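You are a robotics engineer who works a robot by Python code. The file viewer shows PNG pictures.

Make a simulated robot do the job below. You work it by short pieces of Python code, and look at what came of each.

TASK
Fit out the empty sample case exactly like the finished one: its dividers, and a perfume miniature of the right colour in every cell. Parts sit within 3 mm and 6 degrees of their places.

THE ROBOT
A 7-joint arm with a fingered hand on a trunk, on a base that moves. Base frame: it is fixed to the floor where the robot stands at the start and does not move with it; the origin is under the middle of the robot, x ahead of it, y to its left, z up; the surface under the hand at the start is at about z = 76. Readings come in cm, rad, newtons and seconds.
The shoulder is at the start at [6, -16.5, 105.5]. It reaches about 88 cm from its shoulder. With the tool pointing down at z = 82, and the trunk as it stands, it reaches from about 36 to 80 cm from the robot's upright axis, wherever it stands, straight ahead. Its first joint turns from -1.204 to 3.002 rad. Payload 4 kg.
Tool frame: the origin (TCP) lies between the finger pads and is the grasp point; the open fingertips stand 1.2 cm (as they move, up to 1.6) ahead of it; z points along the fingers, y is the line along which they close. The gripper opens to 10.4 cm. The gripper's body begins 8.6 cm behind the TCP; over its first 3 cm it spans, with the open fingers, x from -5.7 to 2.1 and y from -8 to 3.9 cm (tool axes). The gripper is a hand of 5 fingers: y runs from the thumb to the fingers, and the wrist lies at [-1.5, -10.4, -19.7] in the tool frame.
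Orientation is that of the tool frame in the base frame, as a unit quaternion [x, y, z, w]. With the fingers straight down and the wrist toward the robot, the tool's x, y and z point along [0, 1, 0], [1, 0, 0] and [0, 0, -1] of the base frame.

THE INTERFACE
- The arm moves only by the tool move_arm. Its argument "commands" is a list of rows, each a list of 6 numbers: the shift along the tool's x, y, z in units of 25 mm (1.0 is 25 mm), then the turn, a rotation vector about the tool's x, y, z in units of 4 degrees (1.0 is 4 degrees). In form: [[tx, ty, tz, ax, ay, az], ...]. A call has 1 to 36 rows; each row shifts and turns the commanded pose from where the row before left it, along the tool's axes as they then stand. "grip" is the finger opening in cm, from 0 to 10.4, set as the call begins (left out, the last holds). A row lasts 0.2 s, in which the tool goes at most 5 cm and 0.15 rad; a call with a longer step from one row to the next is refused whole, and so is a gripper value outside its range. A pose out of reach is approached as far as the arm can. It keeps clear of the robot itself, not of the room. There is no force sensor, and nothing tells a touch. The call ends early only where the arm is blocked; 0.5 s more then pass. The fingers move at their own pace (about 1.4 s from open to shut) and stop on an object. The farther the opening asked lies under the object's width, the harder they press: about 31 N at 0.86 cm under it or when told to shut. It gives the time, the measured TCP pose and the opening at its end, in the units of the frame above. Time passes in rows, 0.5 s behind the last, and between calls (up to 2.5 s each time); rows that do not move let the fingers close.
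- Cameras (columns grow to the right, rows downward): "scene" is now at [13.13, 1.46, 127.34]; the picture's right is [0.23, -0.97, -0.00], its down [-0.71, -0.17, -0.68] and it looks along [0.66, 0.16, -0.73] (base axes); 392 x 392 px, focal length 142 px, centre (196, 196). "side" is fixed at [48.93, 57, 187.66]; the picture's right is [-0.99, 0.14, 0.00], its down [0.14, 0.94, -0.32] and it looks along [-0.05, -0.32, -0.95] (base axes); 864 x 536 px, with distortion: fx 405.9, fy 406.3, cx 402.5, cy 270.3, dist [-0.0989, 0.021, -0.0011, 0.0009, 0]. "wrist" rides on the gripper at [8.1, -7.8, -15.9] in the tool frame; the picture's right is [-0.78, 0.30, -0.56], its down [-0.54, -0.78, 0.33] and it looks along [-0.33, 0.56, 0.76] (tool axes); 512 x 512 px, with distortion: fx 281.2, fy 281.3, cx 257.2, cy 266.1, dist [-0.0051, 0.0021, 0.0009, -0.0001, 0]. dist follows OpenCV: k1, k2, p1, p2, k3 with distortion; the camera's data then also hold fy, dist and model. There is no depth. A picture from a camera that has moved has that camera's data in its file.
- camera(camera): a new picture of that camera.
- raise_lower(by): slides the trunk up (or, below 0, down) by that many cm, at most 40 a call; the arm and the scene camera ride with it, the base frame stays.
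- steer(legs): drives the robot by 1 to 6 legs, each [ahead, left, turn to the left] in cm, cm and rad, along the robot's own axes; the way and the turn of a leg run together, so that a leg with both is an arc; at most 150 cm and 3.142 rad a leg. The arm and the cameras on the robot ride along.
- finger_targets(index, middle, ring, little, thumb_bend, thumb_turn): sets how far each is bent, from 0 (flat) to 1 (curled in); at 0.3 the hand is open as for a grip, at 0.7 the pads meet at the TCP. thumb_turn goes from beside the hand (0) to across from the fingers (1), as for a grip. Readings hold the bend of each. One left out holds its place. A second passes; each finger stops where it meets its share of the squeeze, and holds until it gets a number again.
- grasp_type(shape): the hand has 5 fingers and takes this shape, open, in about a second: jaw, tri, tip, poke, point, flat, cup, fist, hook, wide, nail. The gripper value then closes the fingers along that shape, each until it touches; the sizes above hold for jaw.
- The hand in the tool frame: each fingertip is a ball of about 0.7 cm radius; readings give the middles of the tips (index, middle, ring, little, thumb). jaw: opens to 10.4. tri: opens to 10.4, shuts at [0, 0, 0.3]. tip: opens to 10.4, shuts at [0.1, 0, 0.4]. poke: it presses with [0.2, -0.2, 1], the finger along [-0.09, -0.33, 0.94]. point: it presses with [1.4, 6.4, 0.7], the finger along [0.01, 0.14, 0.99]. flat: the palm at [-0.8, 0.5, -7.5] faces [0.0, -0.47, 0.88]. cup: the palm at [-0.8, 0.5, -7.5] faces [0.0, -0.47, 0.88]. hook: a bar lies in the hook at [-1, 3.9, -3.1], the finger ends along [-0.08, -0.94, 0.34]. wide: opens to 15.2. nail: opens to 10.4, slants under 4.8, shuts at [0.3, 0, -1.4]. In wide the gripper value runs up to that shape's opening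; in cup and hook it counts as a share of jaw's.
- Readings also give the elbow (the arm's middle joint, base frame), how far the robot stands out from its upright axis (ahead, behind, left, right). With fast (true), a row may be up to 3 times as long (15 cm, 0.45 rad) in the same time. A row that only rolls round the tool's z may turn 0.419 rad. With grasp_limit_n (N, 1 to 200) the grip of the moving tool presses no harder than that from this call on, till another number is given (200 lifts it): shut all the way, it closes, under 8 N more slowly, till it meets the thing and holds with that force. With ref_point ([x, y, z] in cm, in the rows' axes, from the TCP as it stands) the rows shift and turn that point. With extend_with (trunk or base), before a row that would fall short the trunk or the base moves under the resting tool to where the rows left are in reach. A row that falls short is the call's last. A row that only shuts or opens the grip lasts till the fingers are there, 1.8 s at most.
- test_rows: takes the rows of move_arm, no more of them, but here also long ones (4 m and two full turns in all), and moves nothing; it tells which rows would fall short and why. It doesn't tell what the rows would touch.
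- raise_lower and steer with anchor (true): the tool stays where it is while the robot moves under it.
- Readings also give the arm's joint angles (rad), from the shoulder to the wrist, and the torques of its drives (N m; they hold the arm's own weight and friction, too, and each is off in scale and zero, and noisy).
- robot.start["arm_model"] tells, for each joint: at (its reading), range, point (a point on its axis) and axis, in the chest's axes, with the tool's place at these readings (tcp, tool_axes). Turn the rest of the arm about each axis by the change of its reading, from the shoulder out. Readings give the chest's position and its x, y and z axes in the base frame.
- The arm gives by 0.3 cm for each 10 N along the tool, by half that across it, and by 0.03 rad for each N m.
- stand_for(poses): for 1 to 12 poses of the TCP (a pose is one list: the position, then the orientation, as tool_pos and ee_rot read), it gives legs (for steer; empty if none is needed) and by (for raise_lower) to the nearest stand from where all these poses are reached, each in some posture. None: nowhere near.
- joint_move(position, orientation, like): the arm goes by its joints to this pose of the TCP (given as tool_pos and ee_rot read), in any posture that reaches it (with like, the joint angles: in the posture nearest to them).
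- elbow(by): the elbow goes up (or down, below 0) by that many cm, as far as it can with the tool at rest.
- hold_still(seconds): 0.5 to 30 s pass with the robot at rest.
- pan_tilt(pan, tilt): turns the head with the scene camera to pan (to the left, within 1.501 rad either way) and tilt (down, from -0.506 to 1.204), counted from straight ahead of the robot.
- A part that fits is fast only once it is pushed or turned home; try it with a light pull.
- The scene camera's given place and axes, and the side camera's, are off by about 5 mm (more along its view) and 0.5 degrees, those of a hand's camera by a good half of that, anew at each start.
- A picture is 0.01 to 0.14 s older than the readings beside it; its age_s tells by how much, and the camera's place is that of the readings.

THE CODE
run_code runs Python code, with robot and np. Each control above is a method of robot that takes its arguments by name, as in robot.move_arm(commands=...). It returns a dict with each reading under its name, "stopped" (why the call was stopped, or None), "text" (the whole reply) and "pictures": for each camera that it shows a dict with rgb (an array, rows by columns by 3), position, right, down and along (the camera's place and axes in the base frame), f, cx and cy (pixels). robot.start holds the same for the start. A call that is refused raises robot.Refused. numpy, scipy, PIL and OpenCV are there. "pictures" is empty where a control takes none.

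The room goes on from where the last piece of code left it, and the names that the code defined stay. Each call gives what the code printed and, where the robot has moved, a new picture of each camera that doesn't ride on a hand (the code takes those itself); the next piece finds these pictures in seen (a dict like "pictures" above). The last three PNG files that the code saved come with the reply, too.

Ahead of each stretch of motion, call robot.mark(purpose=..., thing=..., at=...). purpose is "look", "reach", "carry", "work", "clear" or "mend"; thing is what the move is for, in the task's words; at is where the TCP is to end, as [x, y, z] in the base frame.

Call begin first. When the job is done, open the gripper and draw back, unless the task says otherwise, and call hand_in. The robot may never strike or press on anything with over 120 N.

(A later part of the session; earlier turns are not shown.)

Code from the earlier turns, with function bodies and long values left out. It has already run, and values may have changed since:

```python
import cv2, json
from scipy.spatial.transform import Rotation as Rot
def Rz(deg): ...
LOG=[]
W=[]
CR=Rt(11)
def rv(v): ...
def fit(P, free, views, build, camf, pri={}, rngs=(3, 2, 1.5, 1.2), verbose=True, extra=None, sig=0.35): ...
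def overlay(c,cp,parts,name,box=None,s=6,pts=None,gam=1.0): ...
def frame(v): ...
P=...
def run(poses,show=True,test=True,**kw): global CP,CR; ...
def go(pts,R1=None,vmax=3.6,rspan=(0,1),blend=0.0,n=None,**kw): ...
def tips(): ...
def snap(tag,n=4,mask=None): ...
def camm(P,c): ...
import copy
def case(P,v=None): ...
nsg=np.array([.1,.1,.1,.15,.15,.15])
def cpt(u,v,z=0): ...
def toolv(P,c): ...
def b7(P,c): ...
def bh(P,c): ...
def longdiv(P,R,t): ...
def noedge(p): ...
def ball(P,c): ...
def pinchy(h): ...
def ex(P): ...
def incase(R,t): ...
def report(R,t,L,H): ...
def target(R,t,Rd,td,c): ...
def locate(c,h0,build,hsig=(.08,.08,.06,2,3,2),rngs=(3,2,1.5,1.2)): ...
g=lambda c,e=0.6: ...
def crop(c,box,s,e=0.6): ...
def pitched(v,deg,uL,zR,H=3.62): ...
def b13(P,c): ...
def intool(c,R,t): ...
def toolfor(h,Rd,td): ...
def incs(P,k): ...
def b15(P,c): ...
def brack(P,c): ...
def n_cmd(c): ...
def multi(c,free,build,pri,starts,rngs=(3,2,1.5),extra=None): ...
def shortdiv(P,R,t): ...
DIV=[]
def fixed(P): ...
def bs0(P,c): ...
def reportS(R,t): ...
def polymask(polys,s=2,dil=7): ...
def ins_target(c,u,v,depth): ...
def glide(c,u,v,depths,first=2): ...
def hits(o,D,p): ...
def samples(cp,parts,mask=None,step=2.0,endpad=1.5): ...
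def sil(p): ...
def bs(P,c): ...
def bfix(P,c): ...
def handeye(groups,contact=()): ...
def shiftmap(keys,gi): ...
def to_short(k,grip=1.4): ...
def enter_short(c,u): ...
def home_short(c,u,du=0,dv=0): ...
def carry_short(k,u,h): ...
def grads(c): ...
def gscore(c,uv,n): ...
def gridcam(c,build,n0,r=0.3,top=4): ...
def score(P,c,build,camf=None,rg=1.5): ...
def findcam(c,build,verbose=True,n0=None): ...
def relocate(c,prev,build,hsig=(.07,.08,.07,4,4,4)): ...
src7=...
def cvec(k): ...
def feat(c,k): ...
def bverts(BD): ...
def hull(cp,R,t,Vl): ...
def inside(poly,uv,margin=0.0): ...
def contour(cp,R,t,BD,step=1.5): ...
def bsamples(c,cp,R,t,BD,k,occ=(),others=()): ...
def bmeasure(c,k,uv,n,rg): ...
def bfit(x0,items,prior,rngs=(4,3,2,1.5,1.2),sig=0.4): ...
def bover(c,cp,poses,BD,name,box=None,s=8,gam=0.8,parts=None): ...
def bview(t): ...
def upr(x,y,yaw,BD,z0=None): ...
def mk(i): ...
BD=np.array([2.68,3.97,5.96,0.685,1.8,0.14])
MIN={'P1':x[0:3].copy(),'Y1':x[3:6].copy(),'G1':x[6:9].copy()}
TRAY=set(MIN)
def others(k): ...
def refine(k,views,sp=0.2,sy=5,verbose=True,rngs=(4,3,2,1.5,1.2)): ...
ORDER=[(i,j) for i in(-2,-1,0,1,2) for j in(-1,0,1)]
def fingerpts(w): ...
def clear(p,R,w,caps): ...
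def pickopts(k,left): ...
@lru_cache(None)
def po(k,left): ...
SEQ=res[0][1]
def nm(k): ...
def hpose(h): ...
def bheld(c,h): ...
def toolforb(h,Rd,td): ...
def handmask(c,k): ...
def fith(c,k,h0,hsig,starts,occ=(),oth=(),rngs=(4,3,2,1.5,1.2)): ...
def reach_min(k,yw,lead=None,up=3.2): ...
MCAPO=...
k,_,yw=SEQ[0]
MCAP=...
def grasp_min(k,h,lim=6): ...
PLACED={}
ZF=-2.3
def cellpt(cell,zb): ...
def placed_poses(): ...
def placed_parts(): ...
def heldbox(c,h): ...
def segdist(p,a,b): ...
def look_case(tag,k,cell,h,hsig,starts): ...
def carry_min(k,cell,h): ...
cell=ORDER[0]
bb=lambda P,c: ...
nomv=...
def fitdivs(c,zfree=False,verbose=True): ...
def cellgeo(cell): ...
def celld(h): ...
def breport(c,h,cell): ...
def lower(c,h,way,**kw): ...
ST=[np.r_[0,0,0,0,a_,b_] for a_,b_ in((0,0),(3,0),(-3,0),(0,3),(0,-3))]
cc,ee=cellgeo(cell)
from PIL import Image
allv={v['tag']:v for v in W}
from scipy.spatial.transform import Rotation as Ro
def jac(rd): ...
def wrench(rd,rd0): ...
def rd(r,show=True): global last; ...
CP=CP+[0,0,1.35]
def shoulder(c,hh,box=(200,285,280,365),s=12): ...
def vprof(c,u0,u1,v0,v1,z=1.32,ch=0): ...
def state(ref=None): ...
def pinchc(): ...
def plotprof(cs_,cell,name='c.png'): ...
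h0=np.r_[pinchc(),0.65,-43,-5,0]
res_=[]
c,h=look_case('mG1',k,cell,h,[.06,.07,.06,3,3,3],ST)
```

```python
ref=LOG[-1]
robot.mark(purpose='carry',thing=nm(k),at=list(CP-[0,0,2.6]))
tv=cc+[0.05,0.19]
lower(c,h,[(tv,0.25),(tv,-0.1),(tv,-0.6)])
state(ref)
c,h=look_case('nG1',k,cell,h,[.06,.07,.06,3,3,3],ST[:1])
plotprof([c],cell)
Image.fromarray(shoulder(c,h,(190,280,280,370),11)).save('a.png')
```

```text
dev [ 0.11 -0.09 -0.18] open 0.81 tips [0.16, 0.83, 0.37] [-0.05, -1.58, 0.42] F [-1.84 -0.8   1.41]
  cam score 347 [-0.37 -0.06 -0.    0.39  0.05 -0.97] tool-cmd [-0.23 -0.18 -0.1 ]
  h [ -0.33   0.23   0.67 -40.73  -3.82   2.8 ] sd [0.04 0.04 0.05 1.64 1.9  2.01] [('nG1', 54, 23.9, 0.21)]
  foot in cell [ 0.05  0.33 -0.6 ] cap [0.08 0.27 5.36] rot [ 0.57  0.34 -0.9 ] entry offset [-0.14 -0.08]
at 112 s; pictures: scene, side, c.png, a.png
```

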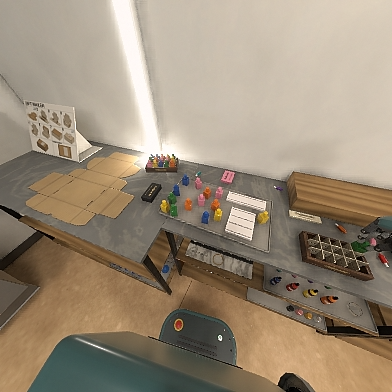

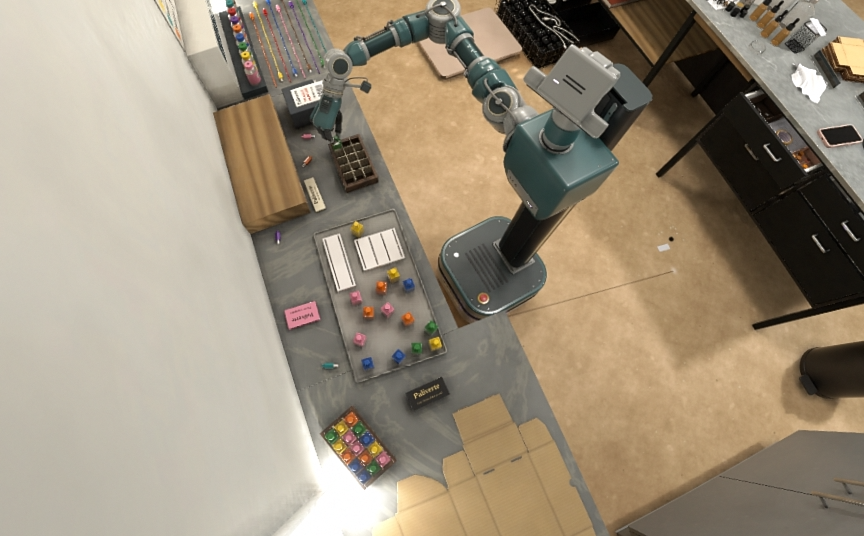

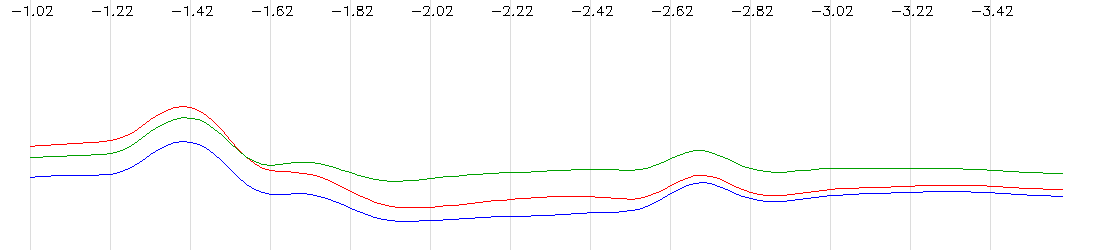

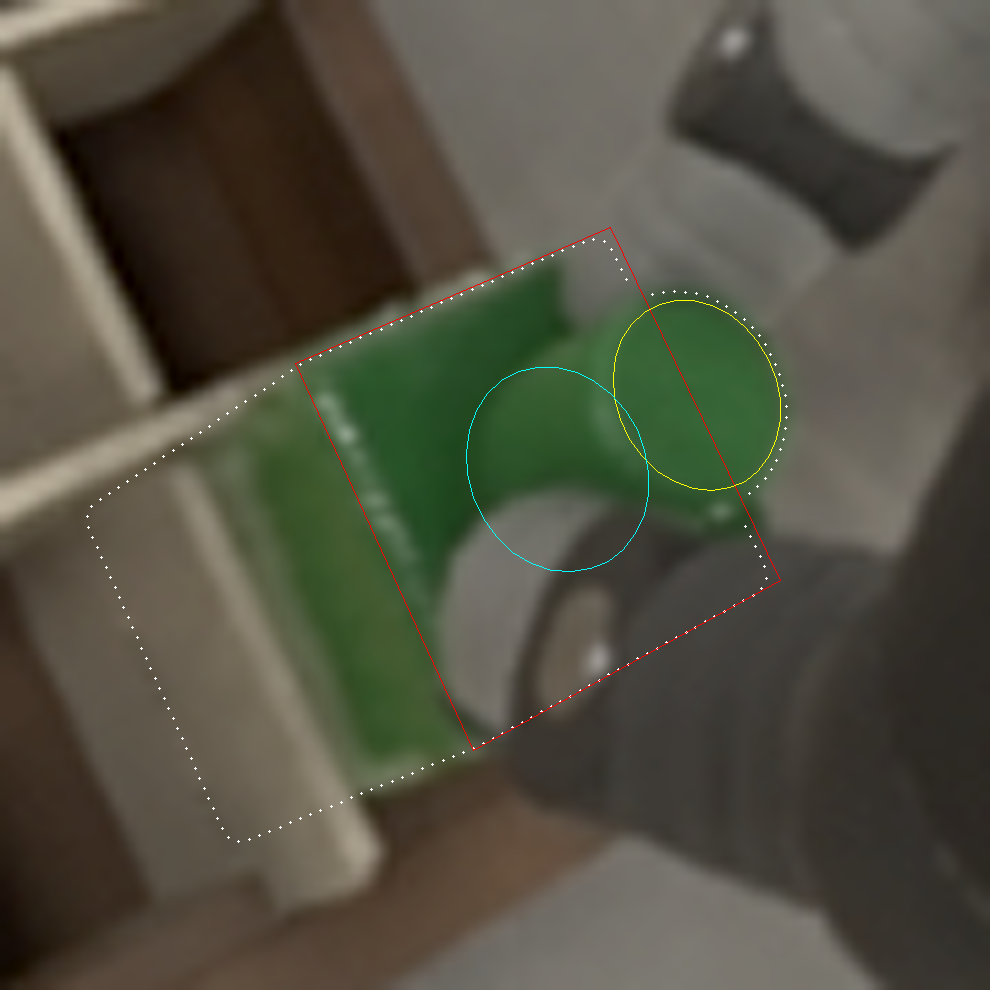

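```python
tv=cc+[0.04,0.2]
lower(c,h,[(tv,-1.2),(tv,-1.9),(tv,-2.3)])
state(ref)
c,h=look_case('oG1',k,cell,h,[.06,.07,.06,3,3,3],ST[:1])
plotprof([c],cell)
Image.fromarray(shoulder(c,h,(190,280,280,370),11)).save('a.png')
```

```text
dev [ 0.12 -0.03 -0.14] open 0.81 tips [0.16, 0.83, 0.37] [-0.05, -1.58, 0.42] F [ 0.75  0.44 -0.39]
  cam score 341 [-0.32 -0.11 -0.05  0.33  0.16 -1.  ] tool-cmd [-0.2  -0.18 -0.1 ]
  h [ -0.33   0.21   0.68 -40.51  -3.28   2.21] sd [0.05 0.04 0.05 2.04 2.08 2.33] [('oG1', 31, 17.8, 0.24)]
  foot in cell [ 0.1   0.14 -2.29] cap [0.02 0.17 3.67] rot [-0.23 -0.78  0.29] entry offset [-0.14 -0.08]
at 113 s; pictures: scene, side, c.png, a.png
```

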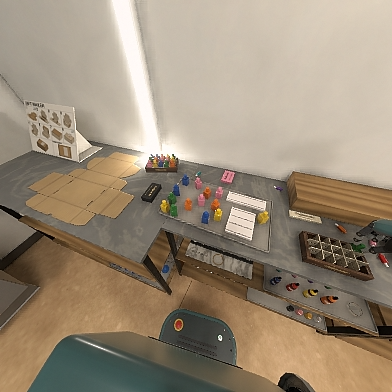

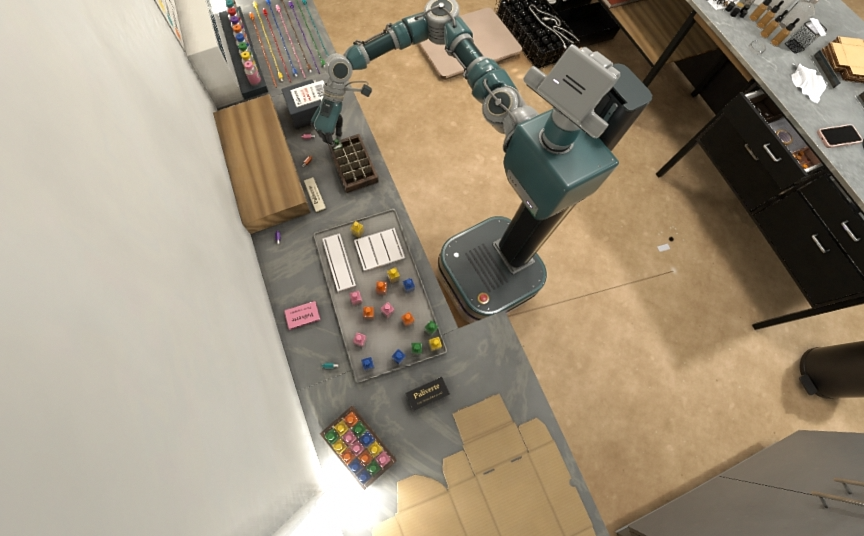

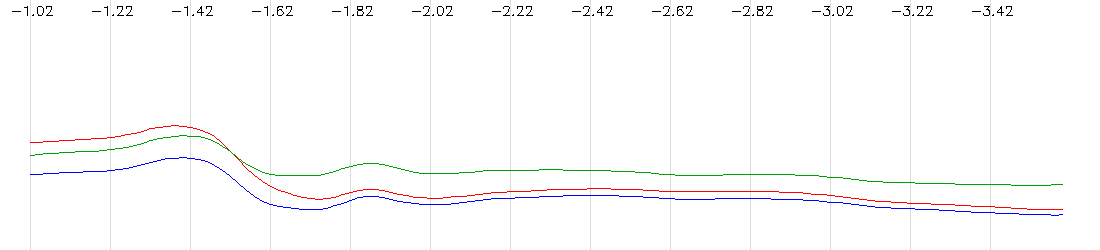

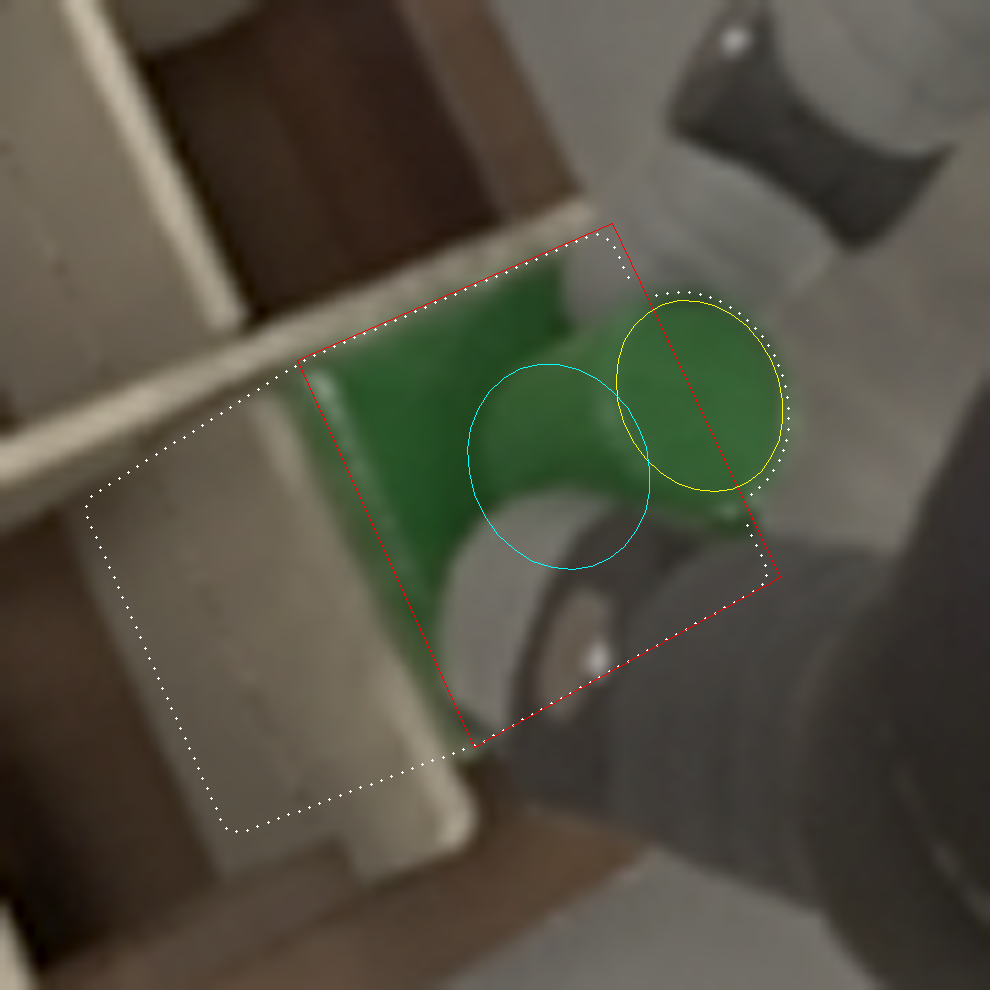

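```python
robot.mark(purpose='clear',thing=nm(k),at=list(CP))
run([(CP,CR)],grip=2.3,test=False,show=False);state(ref);print(last['time_s'])
c_prev=c;h_prev=h.copy()
c,h2=look_case('rG1',k,cell,h,[.2,.2,.2,3,3,3],ST[:1])
plotprof([c_prev,c],cell)
Image.fromarray(np.hstack([shoulder(c_prev,h_prev,(200,285,280,365),11),shoulder(c,h_prev,(200,285,280,365),11)])).save('a.png')
PLACED[cell]=k
```

```text
dev [ 0.1  -0.03 -0.1 ] open 2.44 tips [-0.06, 1.87, 0.37] [-0.05, -2.0, 0.29] F [-1.34 -0.35  1.1 ]
114.7
  cam score 339 [-0.32 -0.11 -0.07  0.35  0.15 -0.99] tool-cmd [-0.22 -0.17 -0.06]
  h [ -0.27   0.13   0.76 -40.84  -3.5    2.15] sd [0.1  0.09 0.16 1.9  2.15 2.54] [('rG1', 31, 17.8, 0.18)]
  foot in cell [ 0.06  0.04 -2.18] cap [-0.01  0.08  3.78] rot [-0.43 -0.68 -0.07] entry offset [-0.14 -0.08]
at 115 s; pictures: scene, side, c.png, a.png
```

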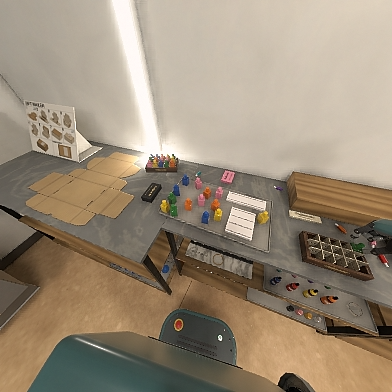

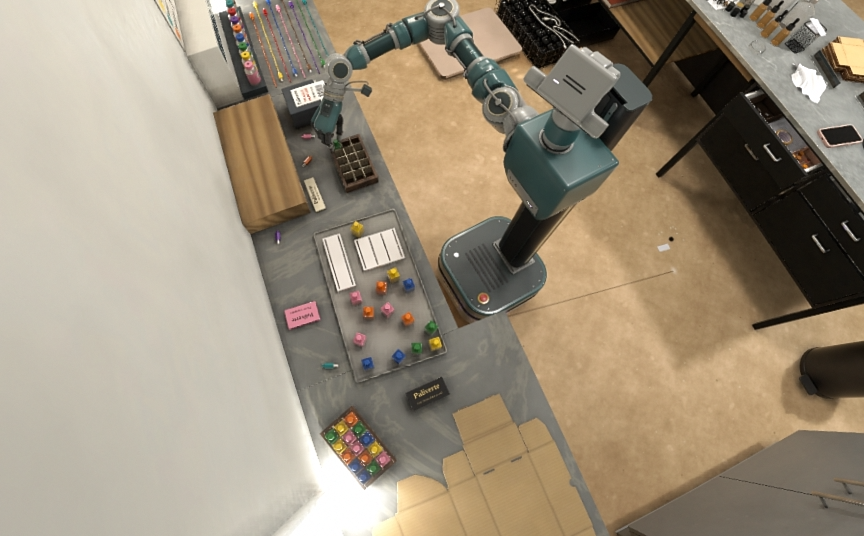

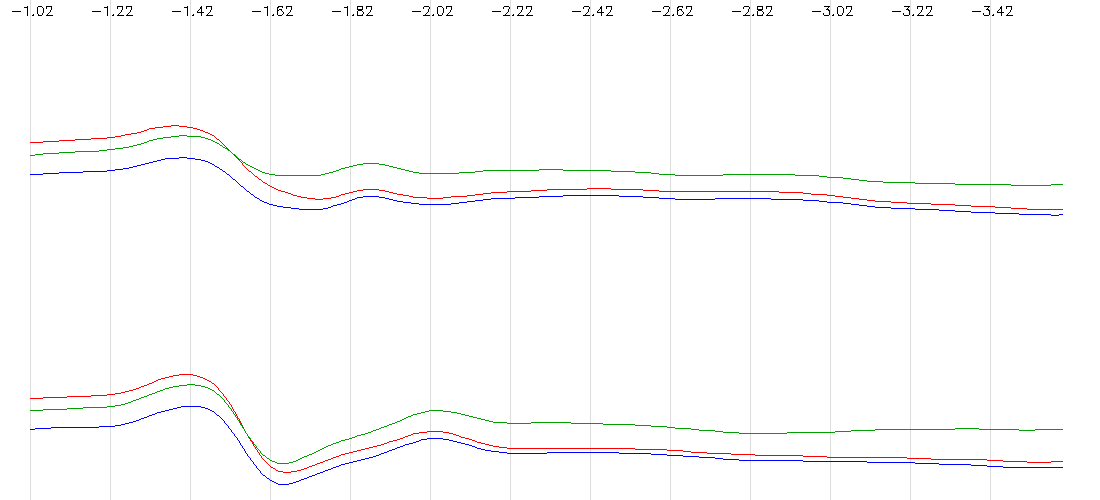

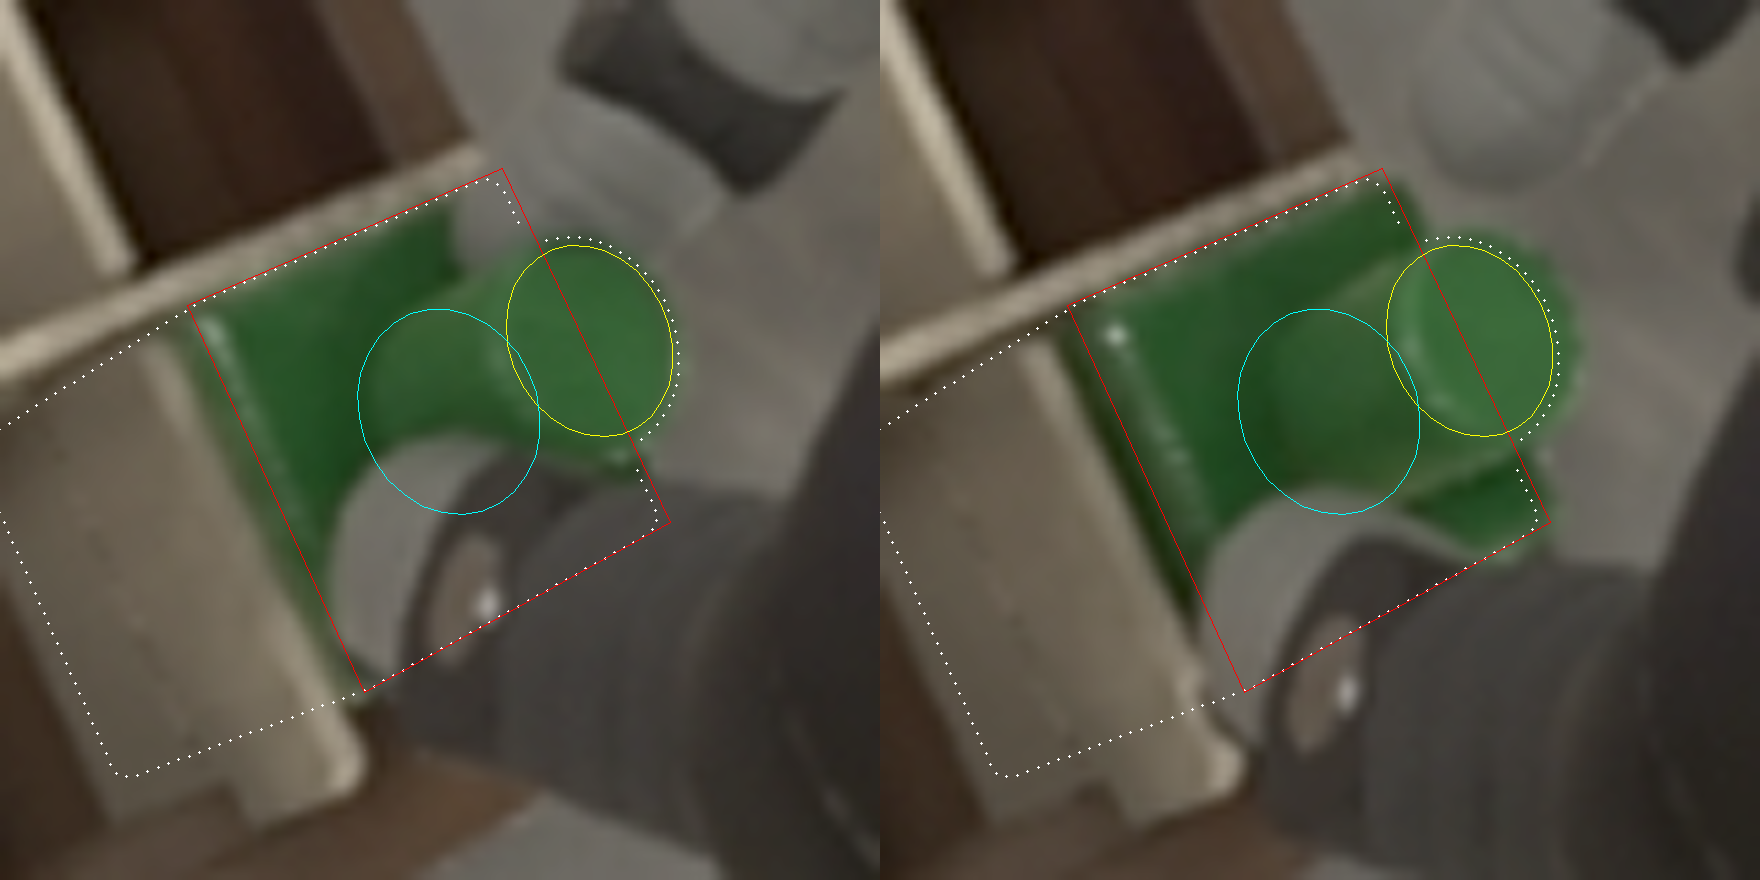

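```python
breport(allv['iG1'],allv['hG1']['h'],cell);breport(allv['iG1'],allv['iG1']['h'],cell);breport(allv['hG1'],allv['hG1']['h'],cell)
allv={v_['tag']:v_ for v_ in W}
for t_ in ['hG1','iG1','mG1','oG1','rG1']:
    cv_=allv[t_];p_,R_=toolv(P,cv_)
    print(t_,'tool-cmd',p_-cv_['cmd'][0],'rot',np.degrees(Ro.from_matrix(R_@cv_['cmd'][1].T).as_rotvec()),'| reading',np.array(cv_['rd']['tool_pos'])-cv_['cmd'][0])
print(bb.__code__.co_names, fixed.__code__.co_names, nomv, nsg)
Pb=copy.deepcopy(P);fitdivs(c)
print({k_:(Pb[k_][:4],P[k_][:4]) for k_ in ['L1','L2']+DIV})
overlay(c,camm(P,c),bb(P,c),'a.png',(30,150,290,430),4,gam=0.7);None
```

```text
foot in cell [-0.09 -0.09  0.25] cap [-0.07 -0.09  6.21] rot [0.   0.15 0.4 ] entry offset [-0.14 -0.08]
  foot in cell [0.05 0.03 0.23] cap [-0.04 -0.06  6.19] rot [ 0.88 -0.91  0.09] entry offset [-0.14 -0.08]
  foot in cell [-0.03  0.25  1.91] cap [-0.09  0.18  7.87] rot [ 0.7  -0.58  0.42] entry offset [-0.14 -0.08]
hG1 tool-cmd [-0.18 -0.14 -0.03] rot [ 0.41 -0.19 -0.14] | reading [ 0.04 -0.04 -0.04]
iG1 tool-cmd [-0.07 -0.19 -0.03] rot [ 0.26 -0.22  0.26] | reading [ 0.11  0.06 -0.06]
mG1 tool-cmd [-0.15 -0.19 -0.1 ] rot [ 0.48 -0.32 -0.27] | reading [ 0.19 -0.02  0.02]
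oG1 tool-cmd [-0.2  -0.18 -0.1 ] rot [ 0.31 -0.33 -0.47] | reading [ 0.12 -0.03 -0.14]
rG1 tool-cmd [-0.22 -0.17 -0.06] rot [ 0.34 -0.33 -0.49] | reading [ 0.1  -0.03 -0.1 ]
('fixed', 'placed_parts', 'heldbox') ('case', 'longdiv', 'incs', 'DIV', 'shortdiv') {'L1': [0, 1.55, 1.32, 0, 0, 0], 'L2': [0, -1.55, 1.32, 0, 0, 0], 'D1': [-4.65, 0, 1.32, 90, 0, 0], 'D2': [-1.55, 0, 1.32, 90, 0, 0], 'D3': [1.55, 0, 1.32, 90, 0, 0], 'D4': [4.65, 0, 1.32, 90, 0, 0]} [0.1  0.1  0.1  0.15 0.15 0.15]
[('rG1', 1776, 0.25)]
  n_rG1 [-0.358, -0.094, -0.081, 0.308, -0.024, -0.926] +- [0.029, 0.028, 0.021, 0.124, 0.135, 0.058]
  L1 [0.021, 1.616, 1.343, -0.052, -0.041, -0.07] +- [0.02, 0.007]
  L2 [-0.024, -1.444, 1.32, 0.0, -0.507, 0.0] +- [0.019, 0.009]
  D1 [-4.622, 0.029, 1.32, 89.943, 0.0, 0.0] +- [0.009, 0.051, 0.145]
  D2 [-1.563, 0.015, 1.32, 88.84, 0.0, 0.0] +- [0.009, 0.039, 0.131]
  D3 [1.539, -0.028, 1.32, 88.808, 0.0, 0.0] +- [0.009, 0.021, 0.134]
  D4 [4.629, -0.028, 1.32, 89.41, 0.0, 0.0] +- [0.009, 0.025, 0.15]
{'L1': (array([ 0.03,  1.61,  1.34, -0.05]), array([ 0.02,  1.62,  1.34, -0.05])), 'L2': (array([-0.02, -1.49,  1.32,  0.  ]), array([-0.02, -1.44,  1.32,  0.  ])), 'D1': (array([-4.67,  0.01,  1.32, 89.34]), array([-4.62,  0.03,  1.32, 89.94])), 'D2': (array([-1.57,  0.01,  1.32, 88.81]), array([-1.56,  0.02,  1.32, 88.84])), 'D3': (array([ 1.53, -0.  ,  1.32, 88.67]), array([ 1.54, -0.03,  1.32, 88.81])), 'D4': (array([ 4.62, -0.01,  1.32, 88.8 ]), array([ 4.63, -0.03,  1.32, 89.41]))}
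at 115 s; pictures: a.png
```

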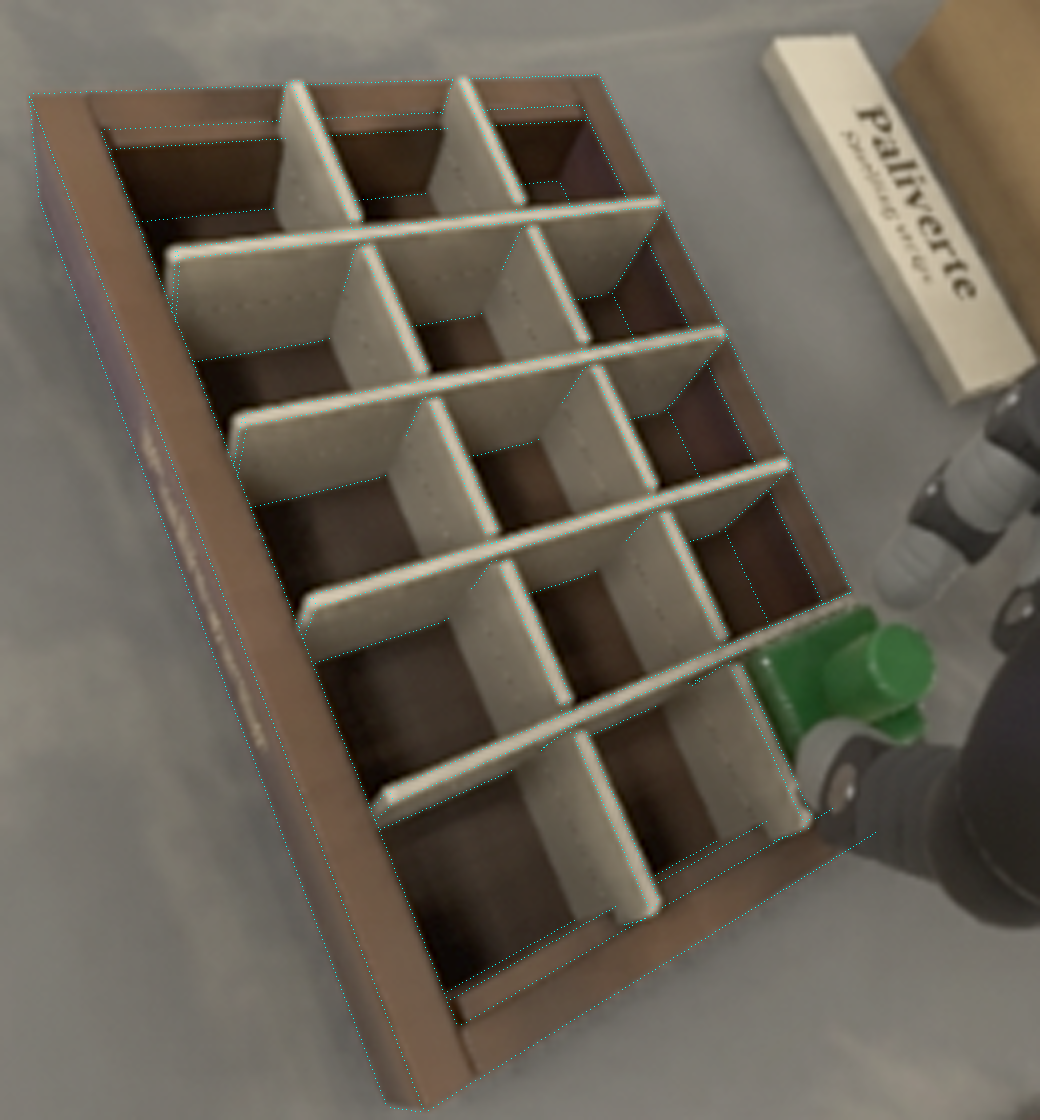

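```python
P['case'][:2]+=[0.16,0.15];P['case'][3]+=0.4;Rc,tc=frame(P['case'])
src11='''
def fitdivs(c,verbose=False):
    fr=['n_'+c['tag']]+[(k_,[1,3]) for k_ in('L1','L2')]+[(k_,[0,1,3]) for k_ in DIV]
    pri={'n_'+c['tag']:(0,nsg*2),**{k_:(P[k_].copy(),np.array([.04,.04,.3,0.25 if k_[0]=='L' else 0.6,1,1])) for k_ in nomv}}
    fit(P,fr,[c],bb,camm,pri=pri,rngs=(1.5,1.2),verbose=verbose)
def walls(cell):
    i,j=cell;v0=3.1*j;u0=3.1*i
    us=[-7.65-.1]+[P[d][0]+v0/np.tan(np.radians(P[d][3])) for d in DIV]+[7.65+.1]
    vs=[-4.55-.1]+[P[d][1]+u0*np.tan(np.radians(P[d][3])) for d in ('L2','L1')]+[4.55+.1]
    return np.array([[us[i+2]+.1,us[i+3]-.1],[vs[j+1]+.1,vs[j+2]-.1]])
def cellgeo(cell):
    cc=walls(cell).mean(1);return cc,cc
def leads(cell):
    i,j=cell
    snug=np.array([-np.sign(i) if abs(i)==2 else 0,-j],float)
    lead=np.array([0 if abs(i)==2 else (1 if j==1 else -1),0 if j else (1 if i==2 else -1)],float)
    return lead,snug
def celld(h,cell=None):
    m=np.round((58+h[3]-P['case'][3])/90)
    return Rz(P['case'][3]-0.3+90*m)
def tiltR(tv):
    Rc=frame(P['case'])[0];return rv(np.radians(Rc@np.cross([0,0,1.],[tv[0],tv[1],0])))
def tilt0(cell):
    lead,_=leads(cell);return lead*(7.0 if np.abs(lead).sum()==2 else 8.0)
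def bpose(h,uv,z,tv):
    Rd=tiltR(tv)@celld(h);return Rd,cpt(uv[0],uv[1],z)+Rd@[0,0,BD[2]]
def lower2(c,h,way,**kw):
    R,t=bheld(c,h);T=[target(R,t,*bpose(h,*w_),c) for w_ in way];out=[];p0,R0_=CP,CR
    for p1,R1 in T:
        w=Rot.from_matrix(R0_.T@R1).as_rotvec()
        if np.linalg.norm(w)>0.14: out.append(((p0+p1)/2,R0_@rv(w/2)))
        out.append((p1,R1));p0,R0_=p1,R1
    return run(out,test=False,show=False,**kw)
def breport(c,h,cell):
    R,t=bheld(c,h);Rc,tc=frame(P['case']);Rd=celld(h);cc,_=cellgeo(cell)
    b=Rc.T@(t+R@[0,0,-BD[2]]-cpt(*cc,0));tt=Rc.T@(t-cpt(*cc,0))
    w=np.degrees(Rc.T@Rot.from_matrix(R@Rd.T).as_rotvec())
    print('  foot in cell',b,'cap',tt,'lean(u,v),yaw',np.array([w[1],-w[0],w[2]]),'cell size',np.diff(walls(cell)).ravel());return b,w
def look_case(tag,k,cell,h,hsig=None,starts=None,divs=True,box=(180,268,290,378),s=10):
    c=snap(tag,mask=MCAP);c['h']=h
    findcam(c,bb)
    if hsig is not None:
        h=fith(c,k,h,np.array(hsig),starts,occ=fixed(P),oth=[o for o in placed_poses() if o[0]!=k]);c['h']=h
    if divs: fitdivs(c)
    c['bw']=breport(c,h,cell)
    bover(c,camm(P,c),[bheld(c,h)],BD,'a.png',box,s,0.7,parts=bb(P,c))
    return c,h
def entry(cell):
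    lead,snug=leads(cell);cc,_=cellgeo(cell);return cc-0.14*lead-0.16*snug
def carry_min(k,cell,h):
    TRAY.discard(k);tv=tilt0(cell);zh=1.9+1.34*np.sin(np.radians(np.abs(tv))).sum()
    pn,Rn=toolforb(h,*bpose(h,entry(cell),zh,tv))
    robot.mark(purpose='carry',thing=nm(k),at=list(toolforb(h,*bpose(h,cellgeo(cell)[0],ZF,tv*0))[0]))
    a,b=CP[:2],pn[:2];e=(a-b)/np.linalg.norm(a-b)
    near0=any(segdist(o,a,b)<3.6 for o in [MIN[j][:2] for j in TRAY])
    near1=any(segdist(t[:2],a,b+e*0.01)<2.95 for _,_,t in placed_poses())
    z0=89.4 if near0 else 87.6;z1=90.0 if near1 else 88.3
    pts=[np.r_[a,z0],np.r_[b,z1],pn] if near1 else [np.r_[a,z0],np.r_[b+e*3.5,z1],pn]
    print('near',near0,near1)
    go(pts,Rn,vmax=3.8,blend=[0.9 if near0 else 3.0,1.2 if near1 else 2.5],rspan=(0.15,0.9))
    print('open',last['opening']);tips()
    return look_case('h'+k,k,cell,h,[.1,.1,.05,5,4,4],ST)
def load(c):
    F=wrench(last,c['rd'])[0];dz=(last['tool_pos'][2]-CP[2])-(c['rd']['tool_pos'][2]-c['cmd'][0][2])
    f_=np.array(last['fingertips']);f0=np.array(c['rd']['fingertips'])
    print('  load',F,'dz %.2f'%dz,'tips moved',f_[0]-f0[0],f_[4]-f0[4],'t',last['time_s'])
    return F[2]>5.5 or dz>0.28
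def enter(c,h,cell):
    lead,snug=leads(cell);cc,_=cellgeo(cell);tv=tilt0(cell);e=entry(cell)
    if np.abs(lead).sum()==0:
        way=[(e,1.6,tv),(e,1.15,tv),(cc+0.1*snug,0.8,tv)]
    else:
        zc=1.32+(0.163 if np.abs(lead).sum()==2 else 0);f=cc+0.14*lead-0.12*snug
        way=[(e,zc+0.4,tv),(e,zc+0.06,tv),(f,zc-0.06,tv),(f,zc-0.38,tv*0.9),(cc+0.06*lead+0.08*snug,0.7,tv*0.45)]
    lower2(c,h,way);return load(c)
def past_rim(c,h,cell):
    lead,snug=leads(cell);cc,_=cellgeo(cell);tv=tilt0(cell);wl=walls(cell);s=cc+snug*((np.diff(wl).ravel()-BD[0])/2+0.1)
    lower2(c,h,[(s,0.4,tv*0.1),(s,0.1,tv*0),(s,-0.45,tv*0)]);return load(c)
def to_floor(c,h,cell):
    lead,snug=leads(cell);cc,_=cellgeo(cell);tv=tilt0(cell)
    way=[(cc+0.03*snug,z,tv*0) for z in(-1.0,-1.8,-2.28)]
    if not snug.any(): way=[(cc,0.3,tv*0.1),(cc,-0.6,tv*0),(cc,-1.6,tv*0),(cc,-2.28,tv*0)]
    lower2(c,h,way);return load(c)
def release(k,cell):
    robot.mark(purpose='clear',thing=nm(k),at=list(CP))
    run([(CP,CR)],grip=2.3,test=False,show=False);PLACED[cell]=k
def seated(k,cell,tag=None):
    c=snap(tag or 'r'+k,mask=MCAPO);P['n_'+c['tag']]=n_cmd(c)*0.6
    b=lambda P,c:fixed(P)+placed_parts();findcam(c,b)
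    cc,_=cellgeo(cell);cp=camm(P,c);R=Rz(P['case'][3]);x0=np.array([0,0,0,0.])
    fn=lambda x:(Rz(P['case'][3]+x[3]),cpt(cc[0]+x[0],cc[1]+x[1],ZF+BD[2]+x[2]),BD)
    x,sd,inf=bfit(x0,[(c,cp,k,fn,fixed(P),[o for o in placed_poses() if o[0]!=k])],lambda x:x/[.08,.08,.6,2])
    print('  seated (u,v,z,yaw)',x,sd,inf)
    bover(c,cp,[fn(x0)[:2]],BD,'b.png',(180,268,290,378),8,0.7);return c
'''
exec(src11)
n=1;cell=ORDER[n];k,_,yw=SEQ[n];print(cell,k,yw,MIN[k],leads(cell))
c,h=reach_min(k,yw)
```

```text
(-2, 0) Y1 95.14700033942007 [54.41  5.43 50.15] (array([ 0., -1.]), array([1., 0.]))
t 117.7 cmd [54.49  5.44 82.28] dev [ 0.19 -0.07 -0.16] drot [ 0.11  0.01 -0.1 ] open 2.46 stop None q [1.138, 1.045, -1.1, 1.754, 1.785, -1.19, -0.717] chest z 105.52
  h [ -0.05   0.3    0.37 -45.22   0.03   0.2 ] sd [0.03 0.03 0.05 0.74 0.25 0.26] [('gY1', 83, 77.2, 0.14)]
at 118 s; pictures: scene, side, a.png
```

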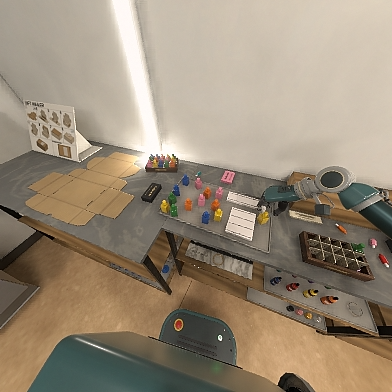

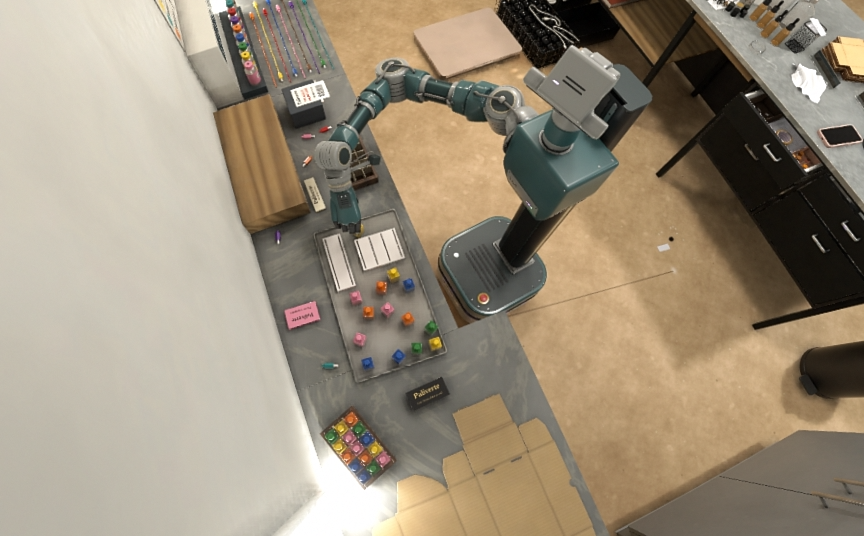

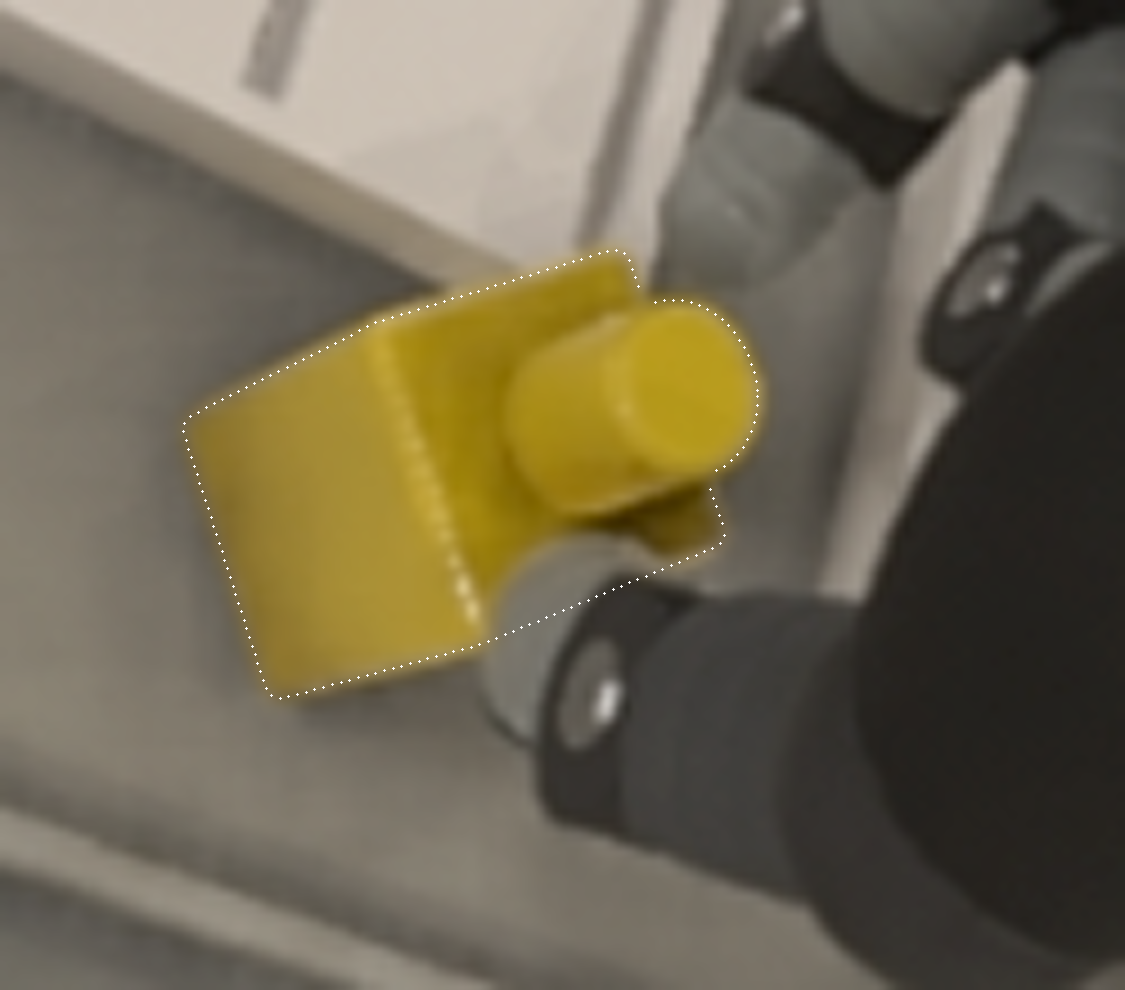

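```python
c,h=grasp_min(k,h)
import shutil;shutil.copy('a.png','c.png')
assert 0.7<last['opening']<1.4
c,h=carry_min(k,cell,h)
```

```text
open 0.95
tips [0.13, 1.17, 0.38] [-0.73, -0.28, -5.45] [-0.04, -1.24, 0.32] bend [0.66, 0.98, 0.99, 1.0, 0.66, 1.0]
  h [ -0.04   0.08   0.37 -45.05  -0.11   0.32] sd [0.04 0.03 0.04 0.87 0.4  0.51] [('cY1', 79, 73.7, 0.12)]
near False True
t 123.1 cmd [ 55.26 -24.4   87.07] dev [ 0.16 -0.03 -0.1 ] drot [-0.2   0.16 -0.19] open 0.94 stop None q [1.07, 1.669, -1.054, 1.641, 2.044, -1.216, -0.712] chest z 105.44
open 0.94
tips [0.13, 1.17, 0.38] [-0.84, -0.24, -5.8] [-0.03, -1.2, 0.28] bend [0.66, 1.0, 1.0, 1.0, 0.66, 1.0]
  cam score 347 [-0.17  0.   -0.15  0.42 -0.12 -0.26] tool-cmd [-0.07  0.02 -0.1 ]
  h [ -0.04   0.05   0.36 -44.7   -0.14   1.21] sd [0.04 0.03 0.05 0.97 0.46 0.56] [('hY1', 79, 63.9, 0.13)]
  foot in cell [-0.18  0.23  1.99] cap [-0.14 -0.65  7.88] lean(u,v),yaw [ 0.39 -8.5   0.18] cell size [2.93 2.86]
at 123 s; pictures: scene, side, c.png, a.png
```

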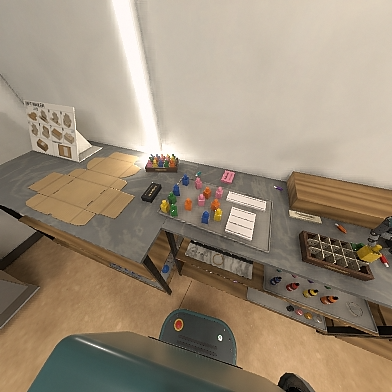

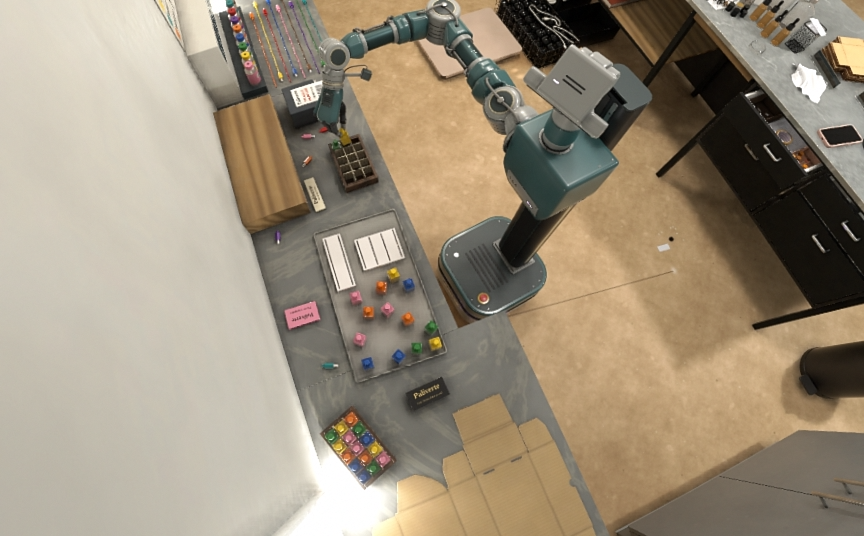

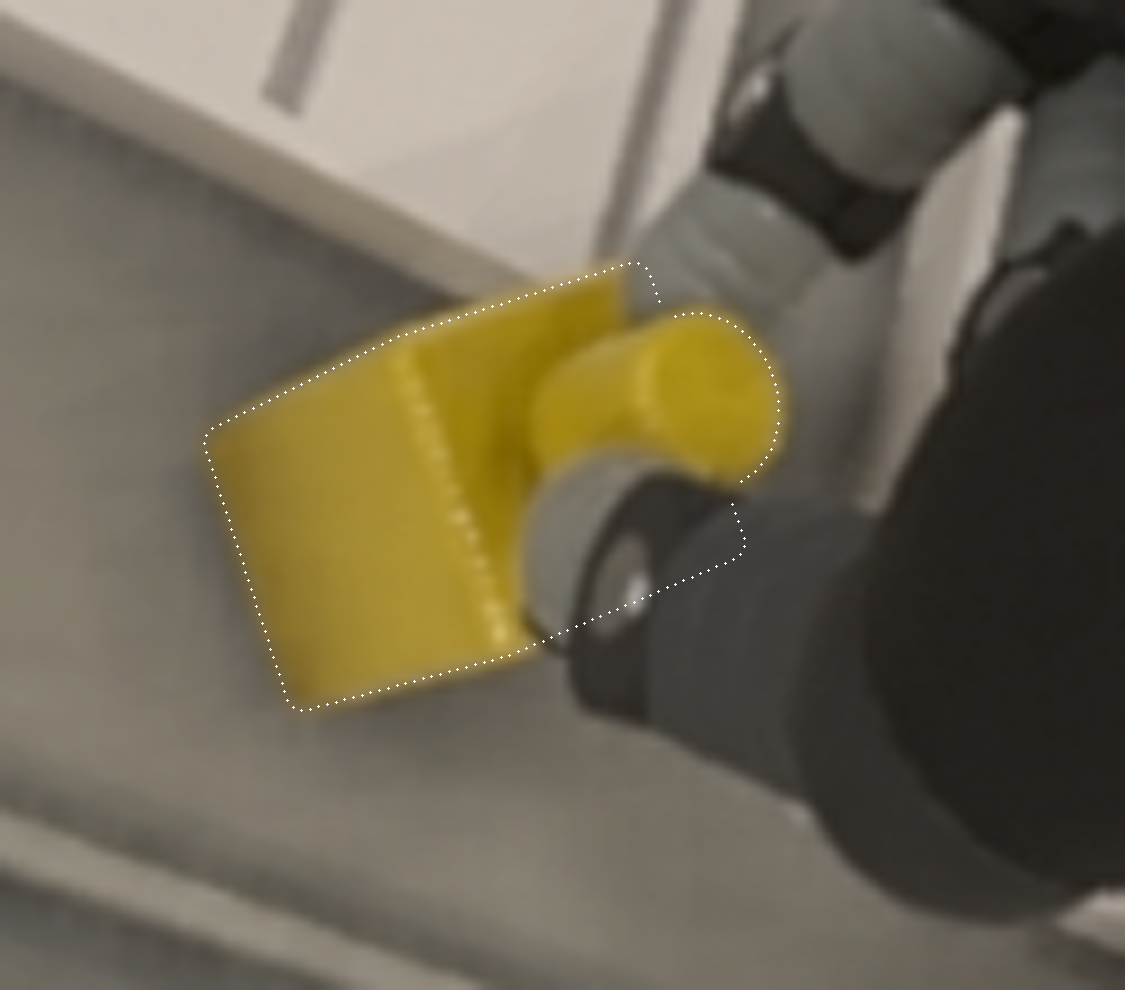

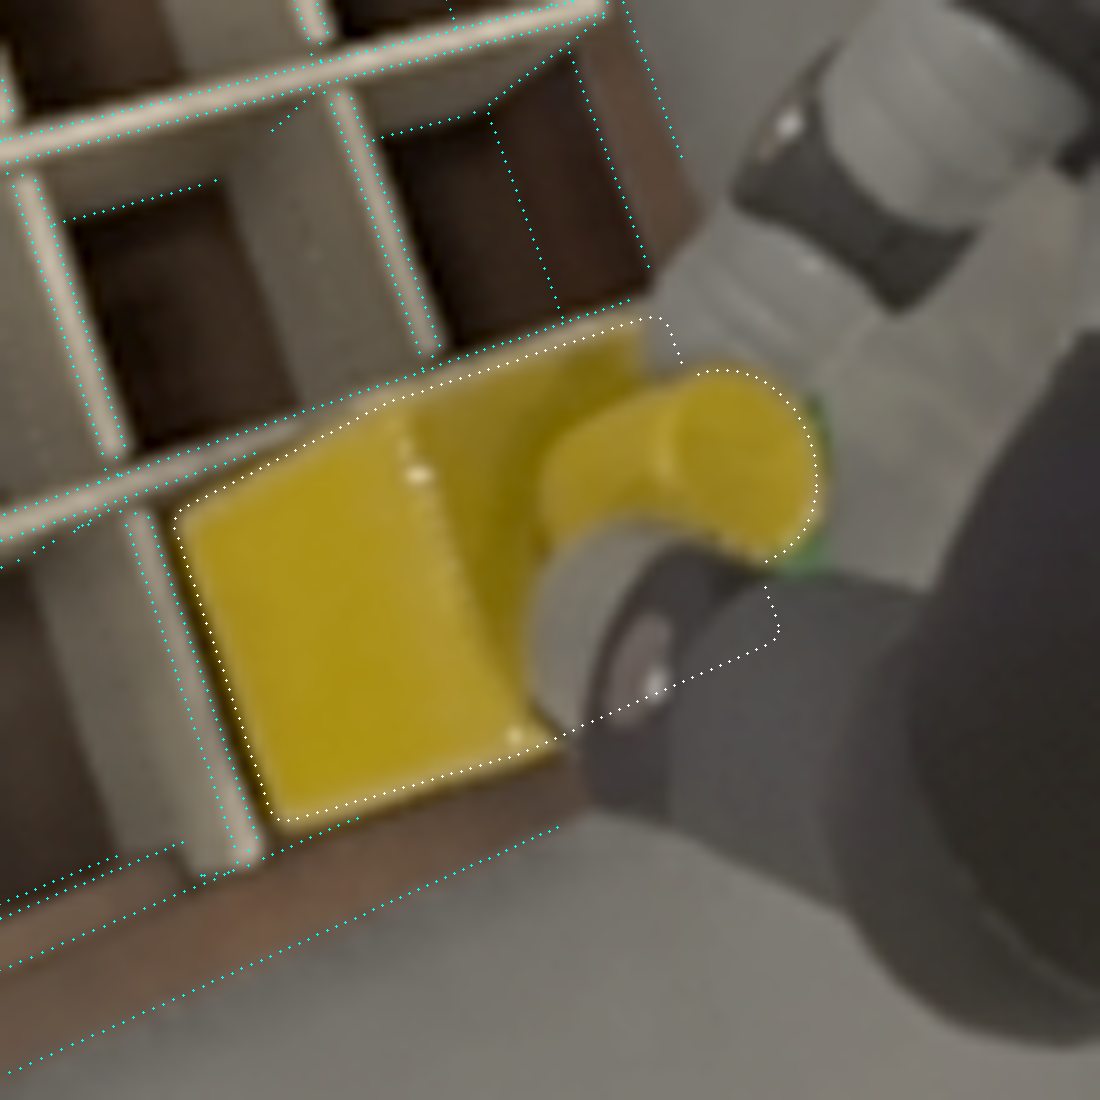

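```python
blocked=enter(c,h,cell);print(blocked)
ci,_=look_case('i'+k,k,cell,h,divs=False)
plotprof([ci],cell)
```

```text
load [-2.8  -0.28  2.87] dz 0.02 tips moved [0. 0. 0.] [0. 0. 0.] t 124.5
False
  cam score 341 [-0.02  0.13 -0.01  0.35 -0.07 -0.22] tool-cmd [-0.16 -0.03 -0.06]
  foot in cell [0.07 0.04 0.73] cap [ 0.05 -0.32  6.68] lean(u,v),yaw [-0.17 -3.49  0.21] cell size [2.93 2.86]
at 125 s; pictures: scene, side, a.png, c.png
```

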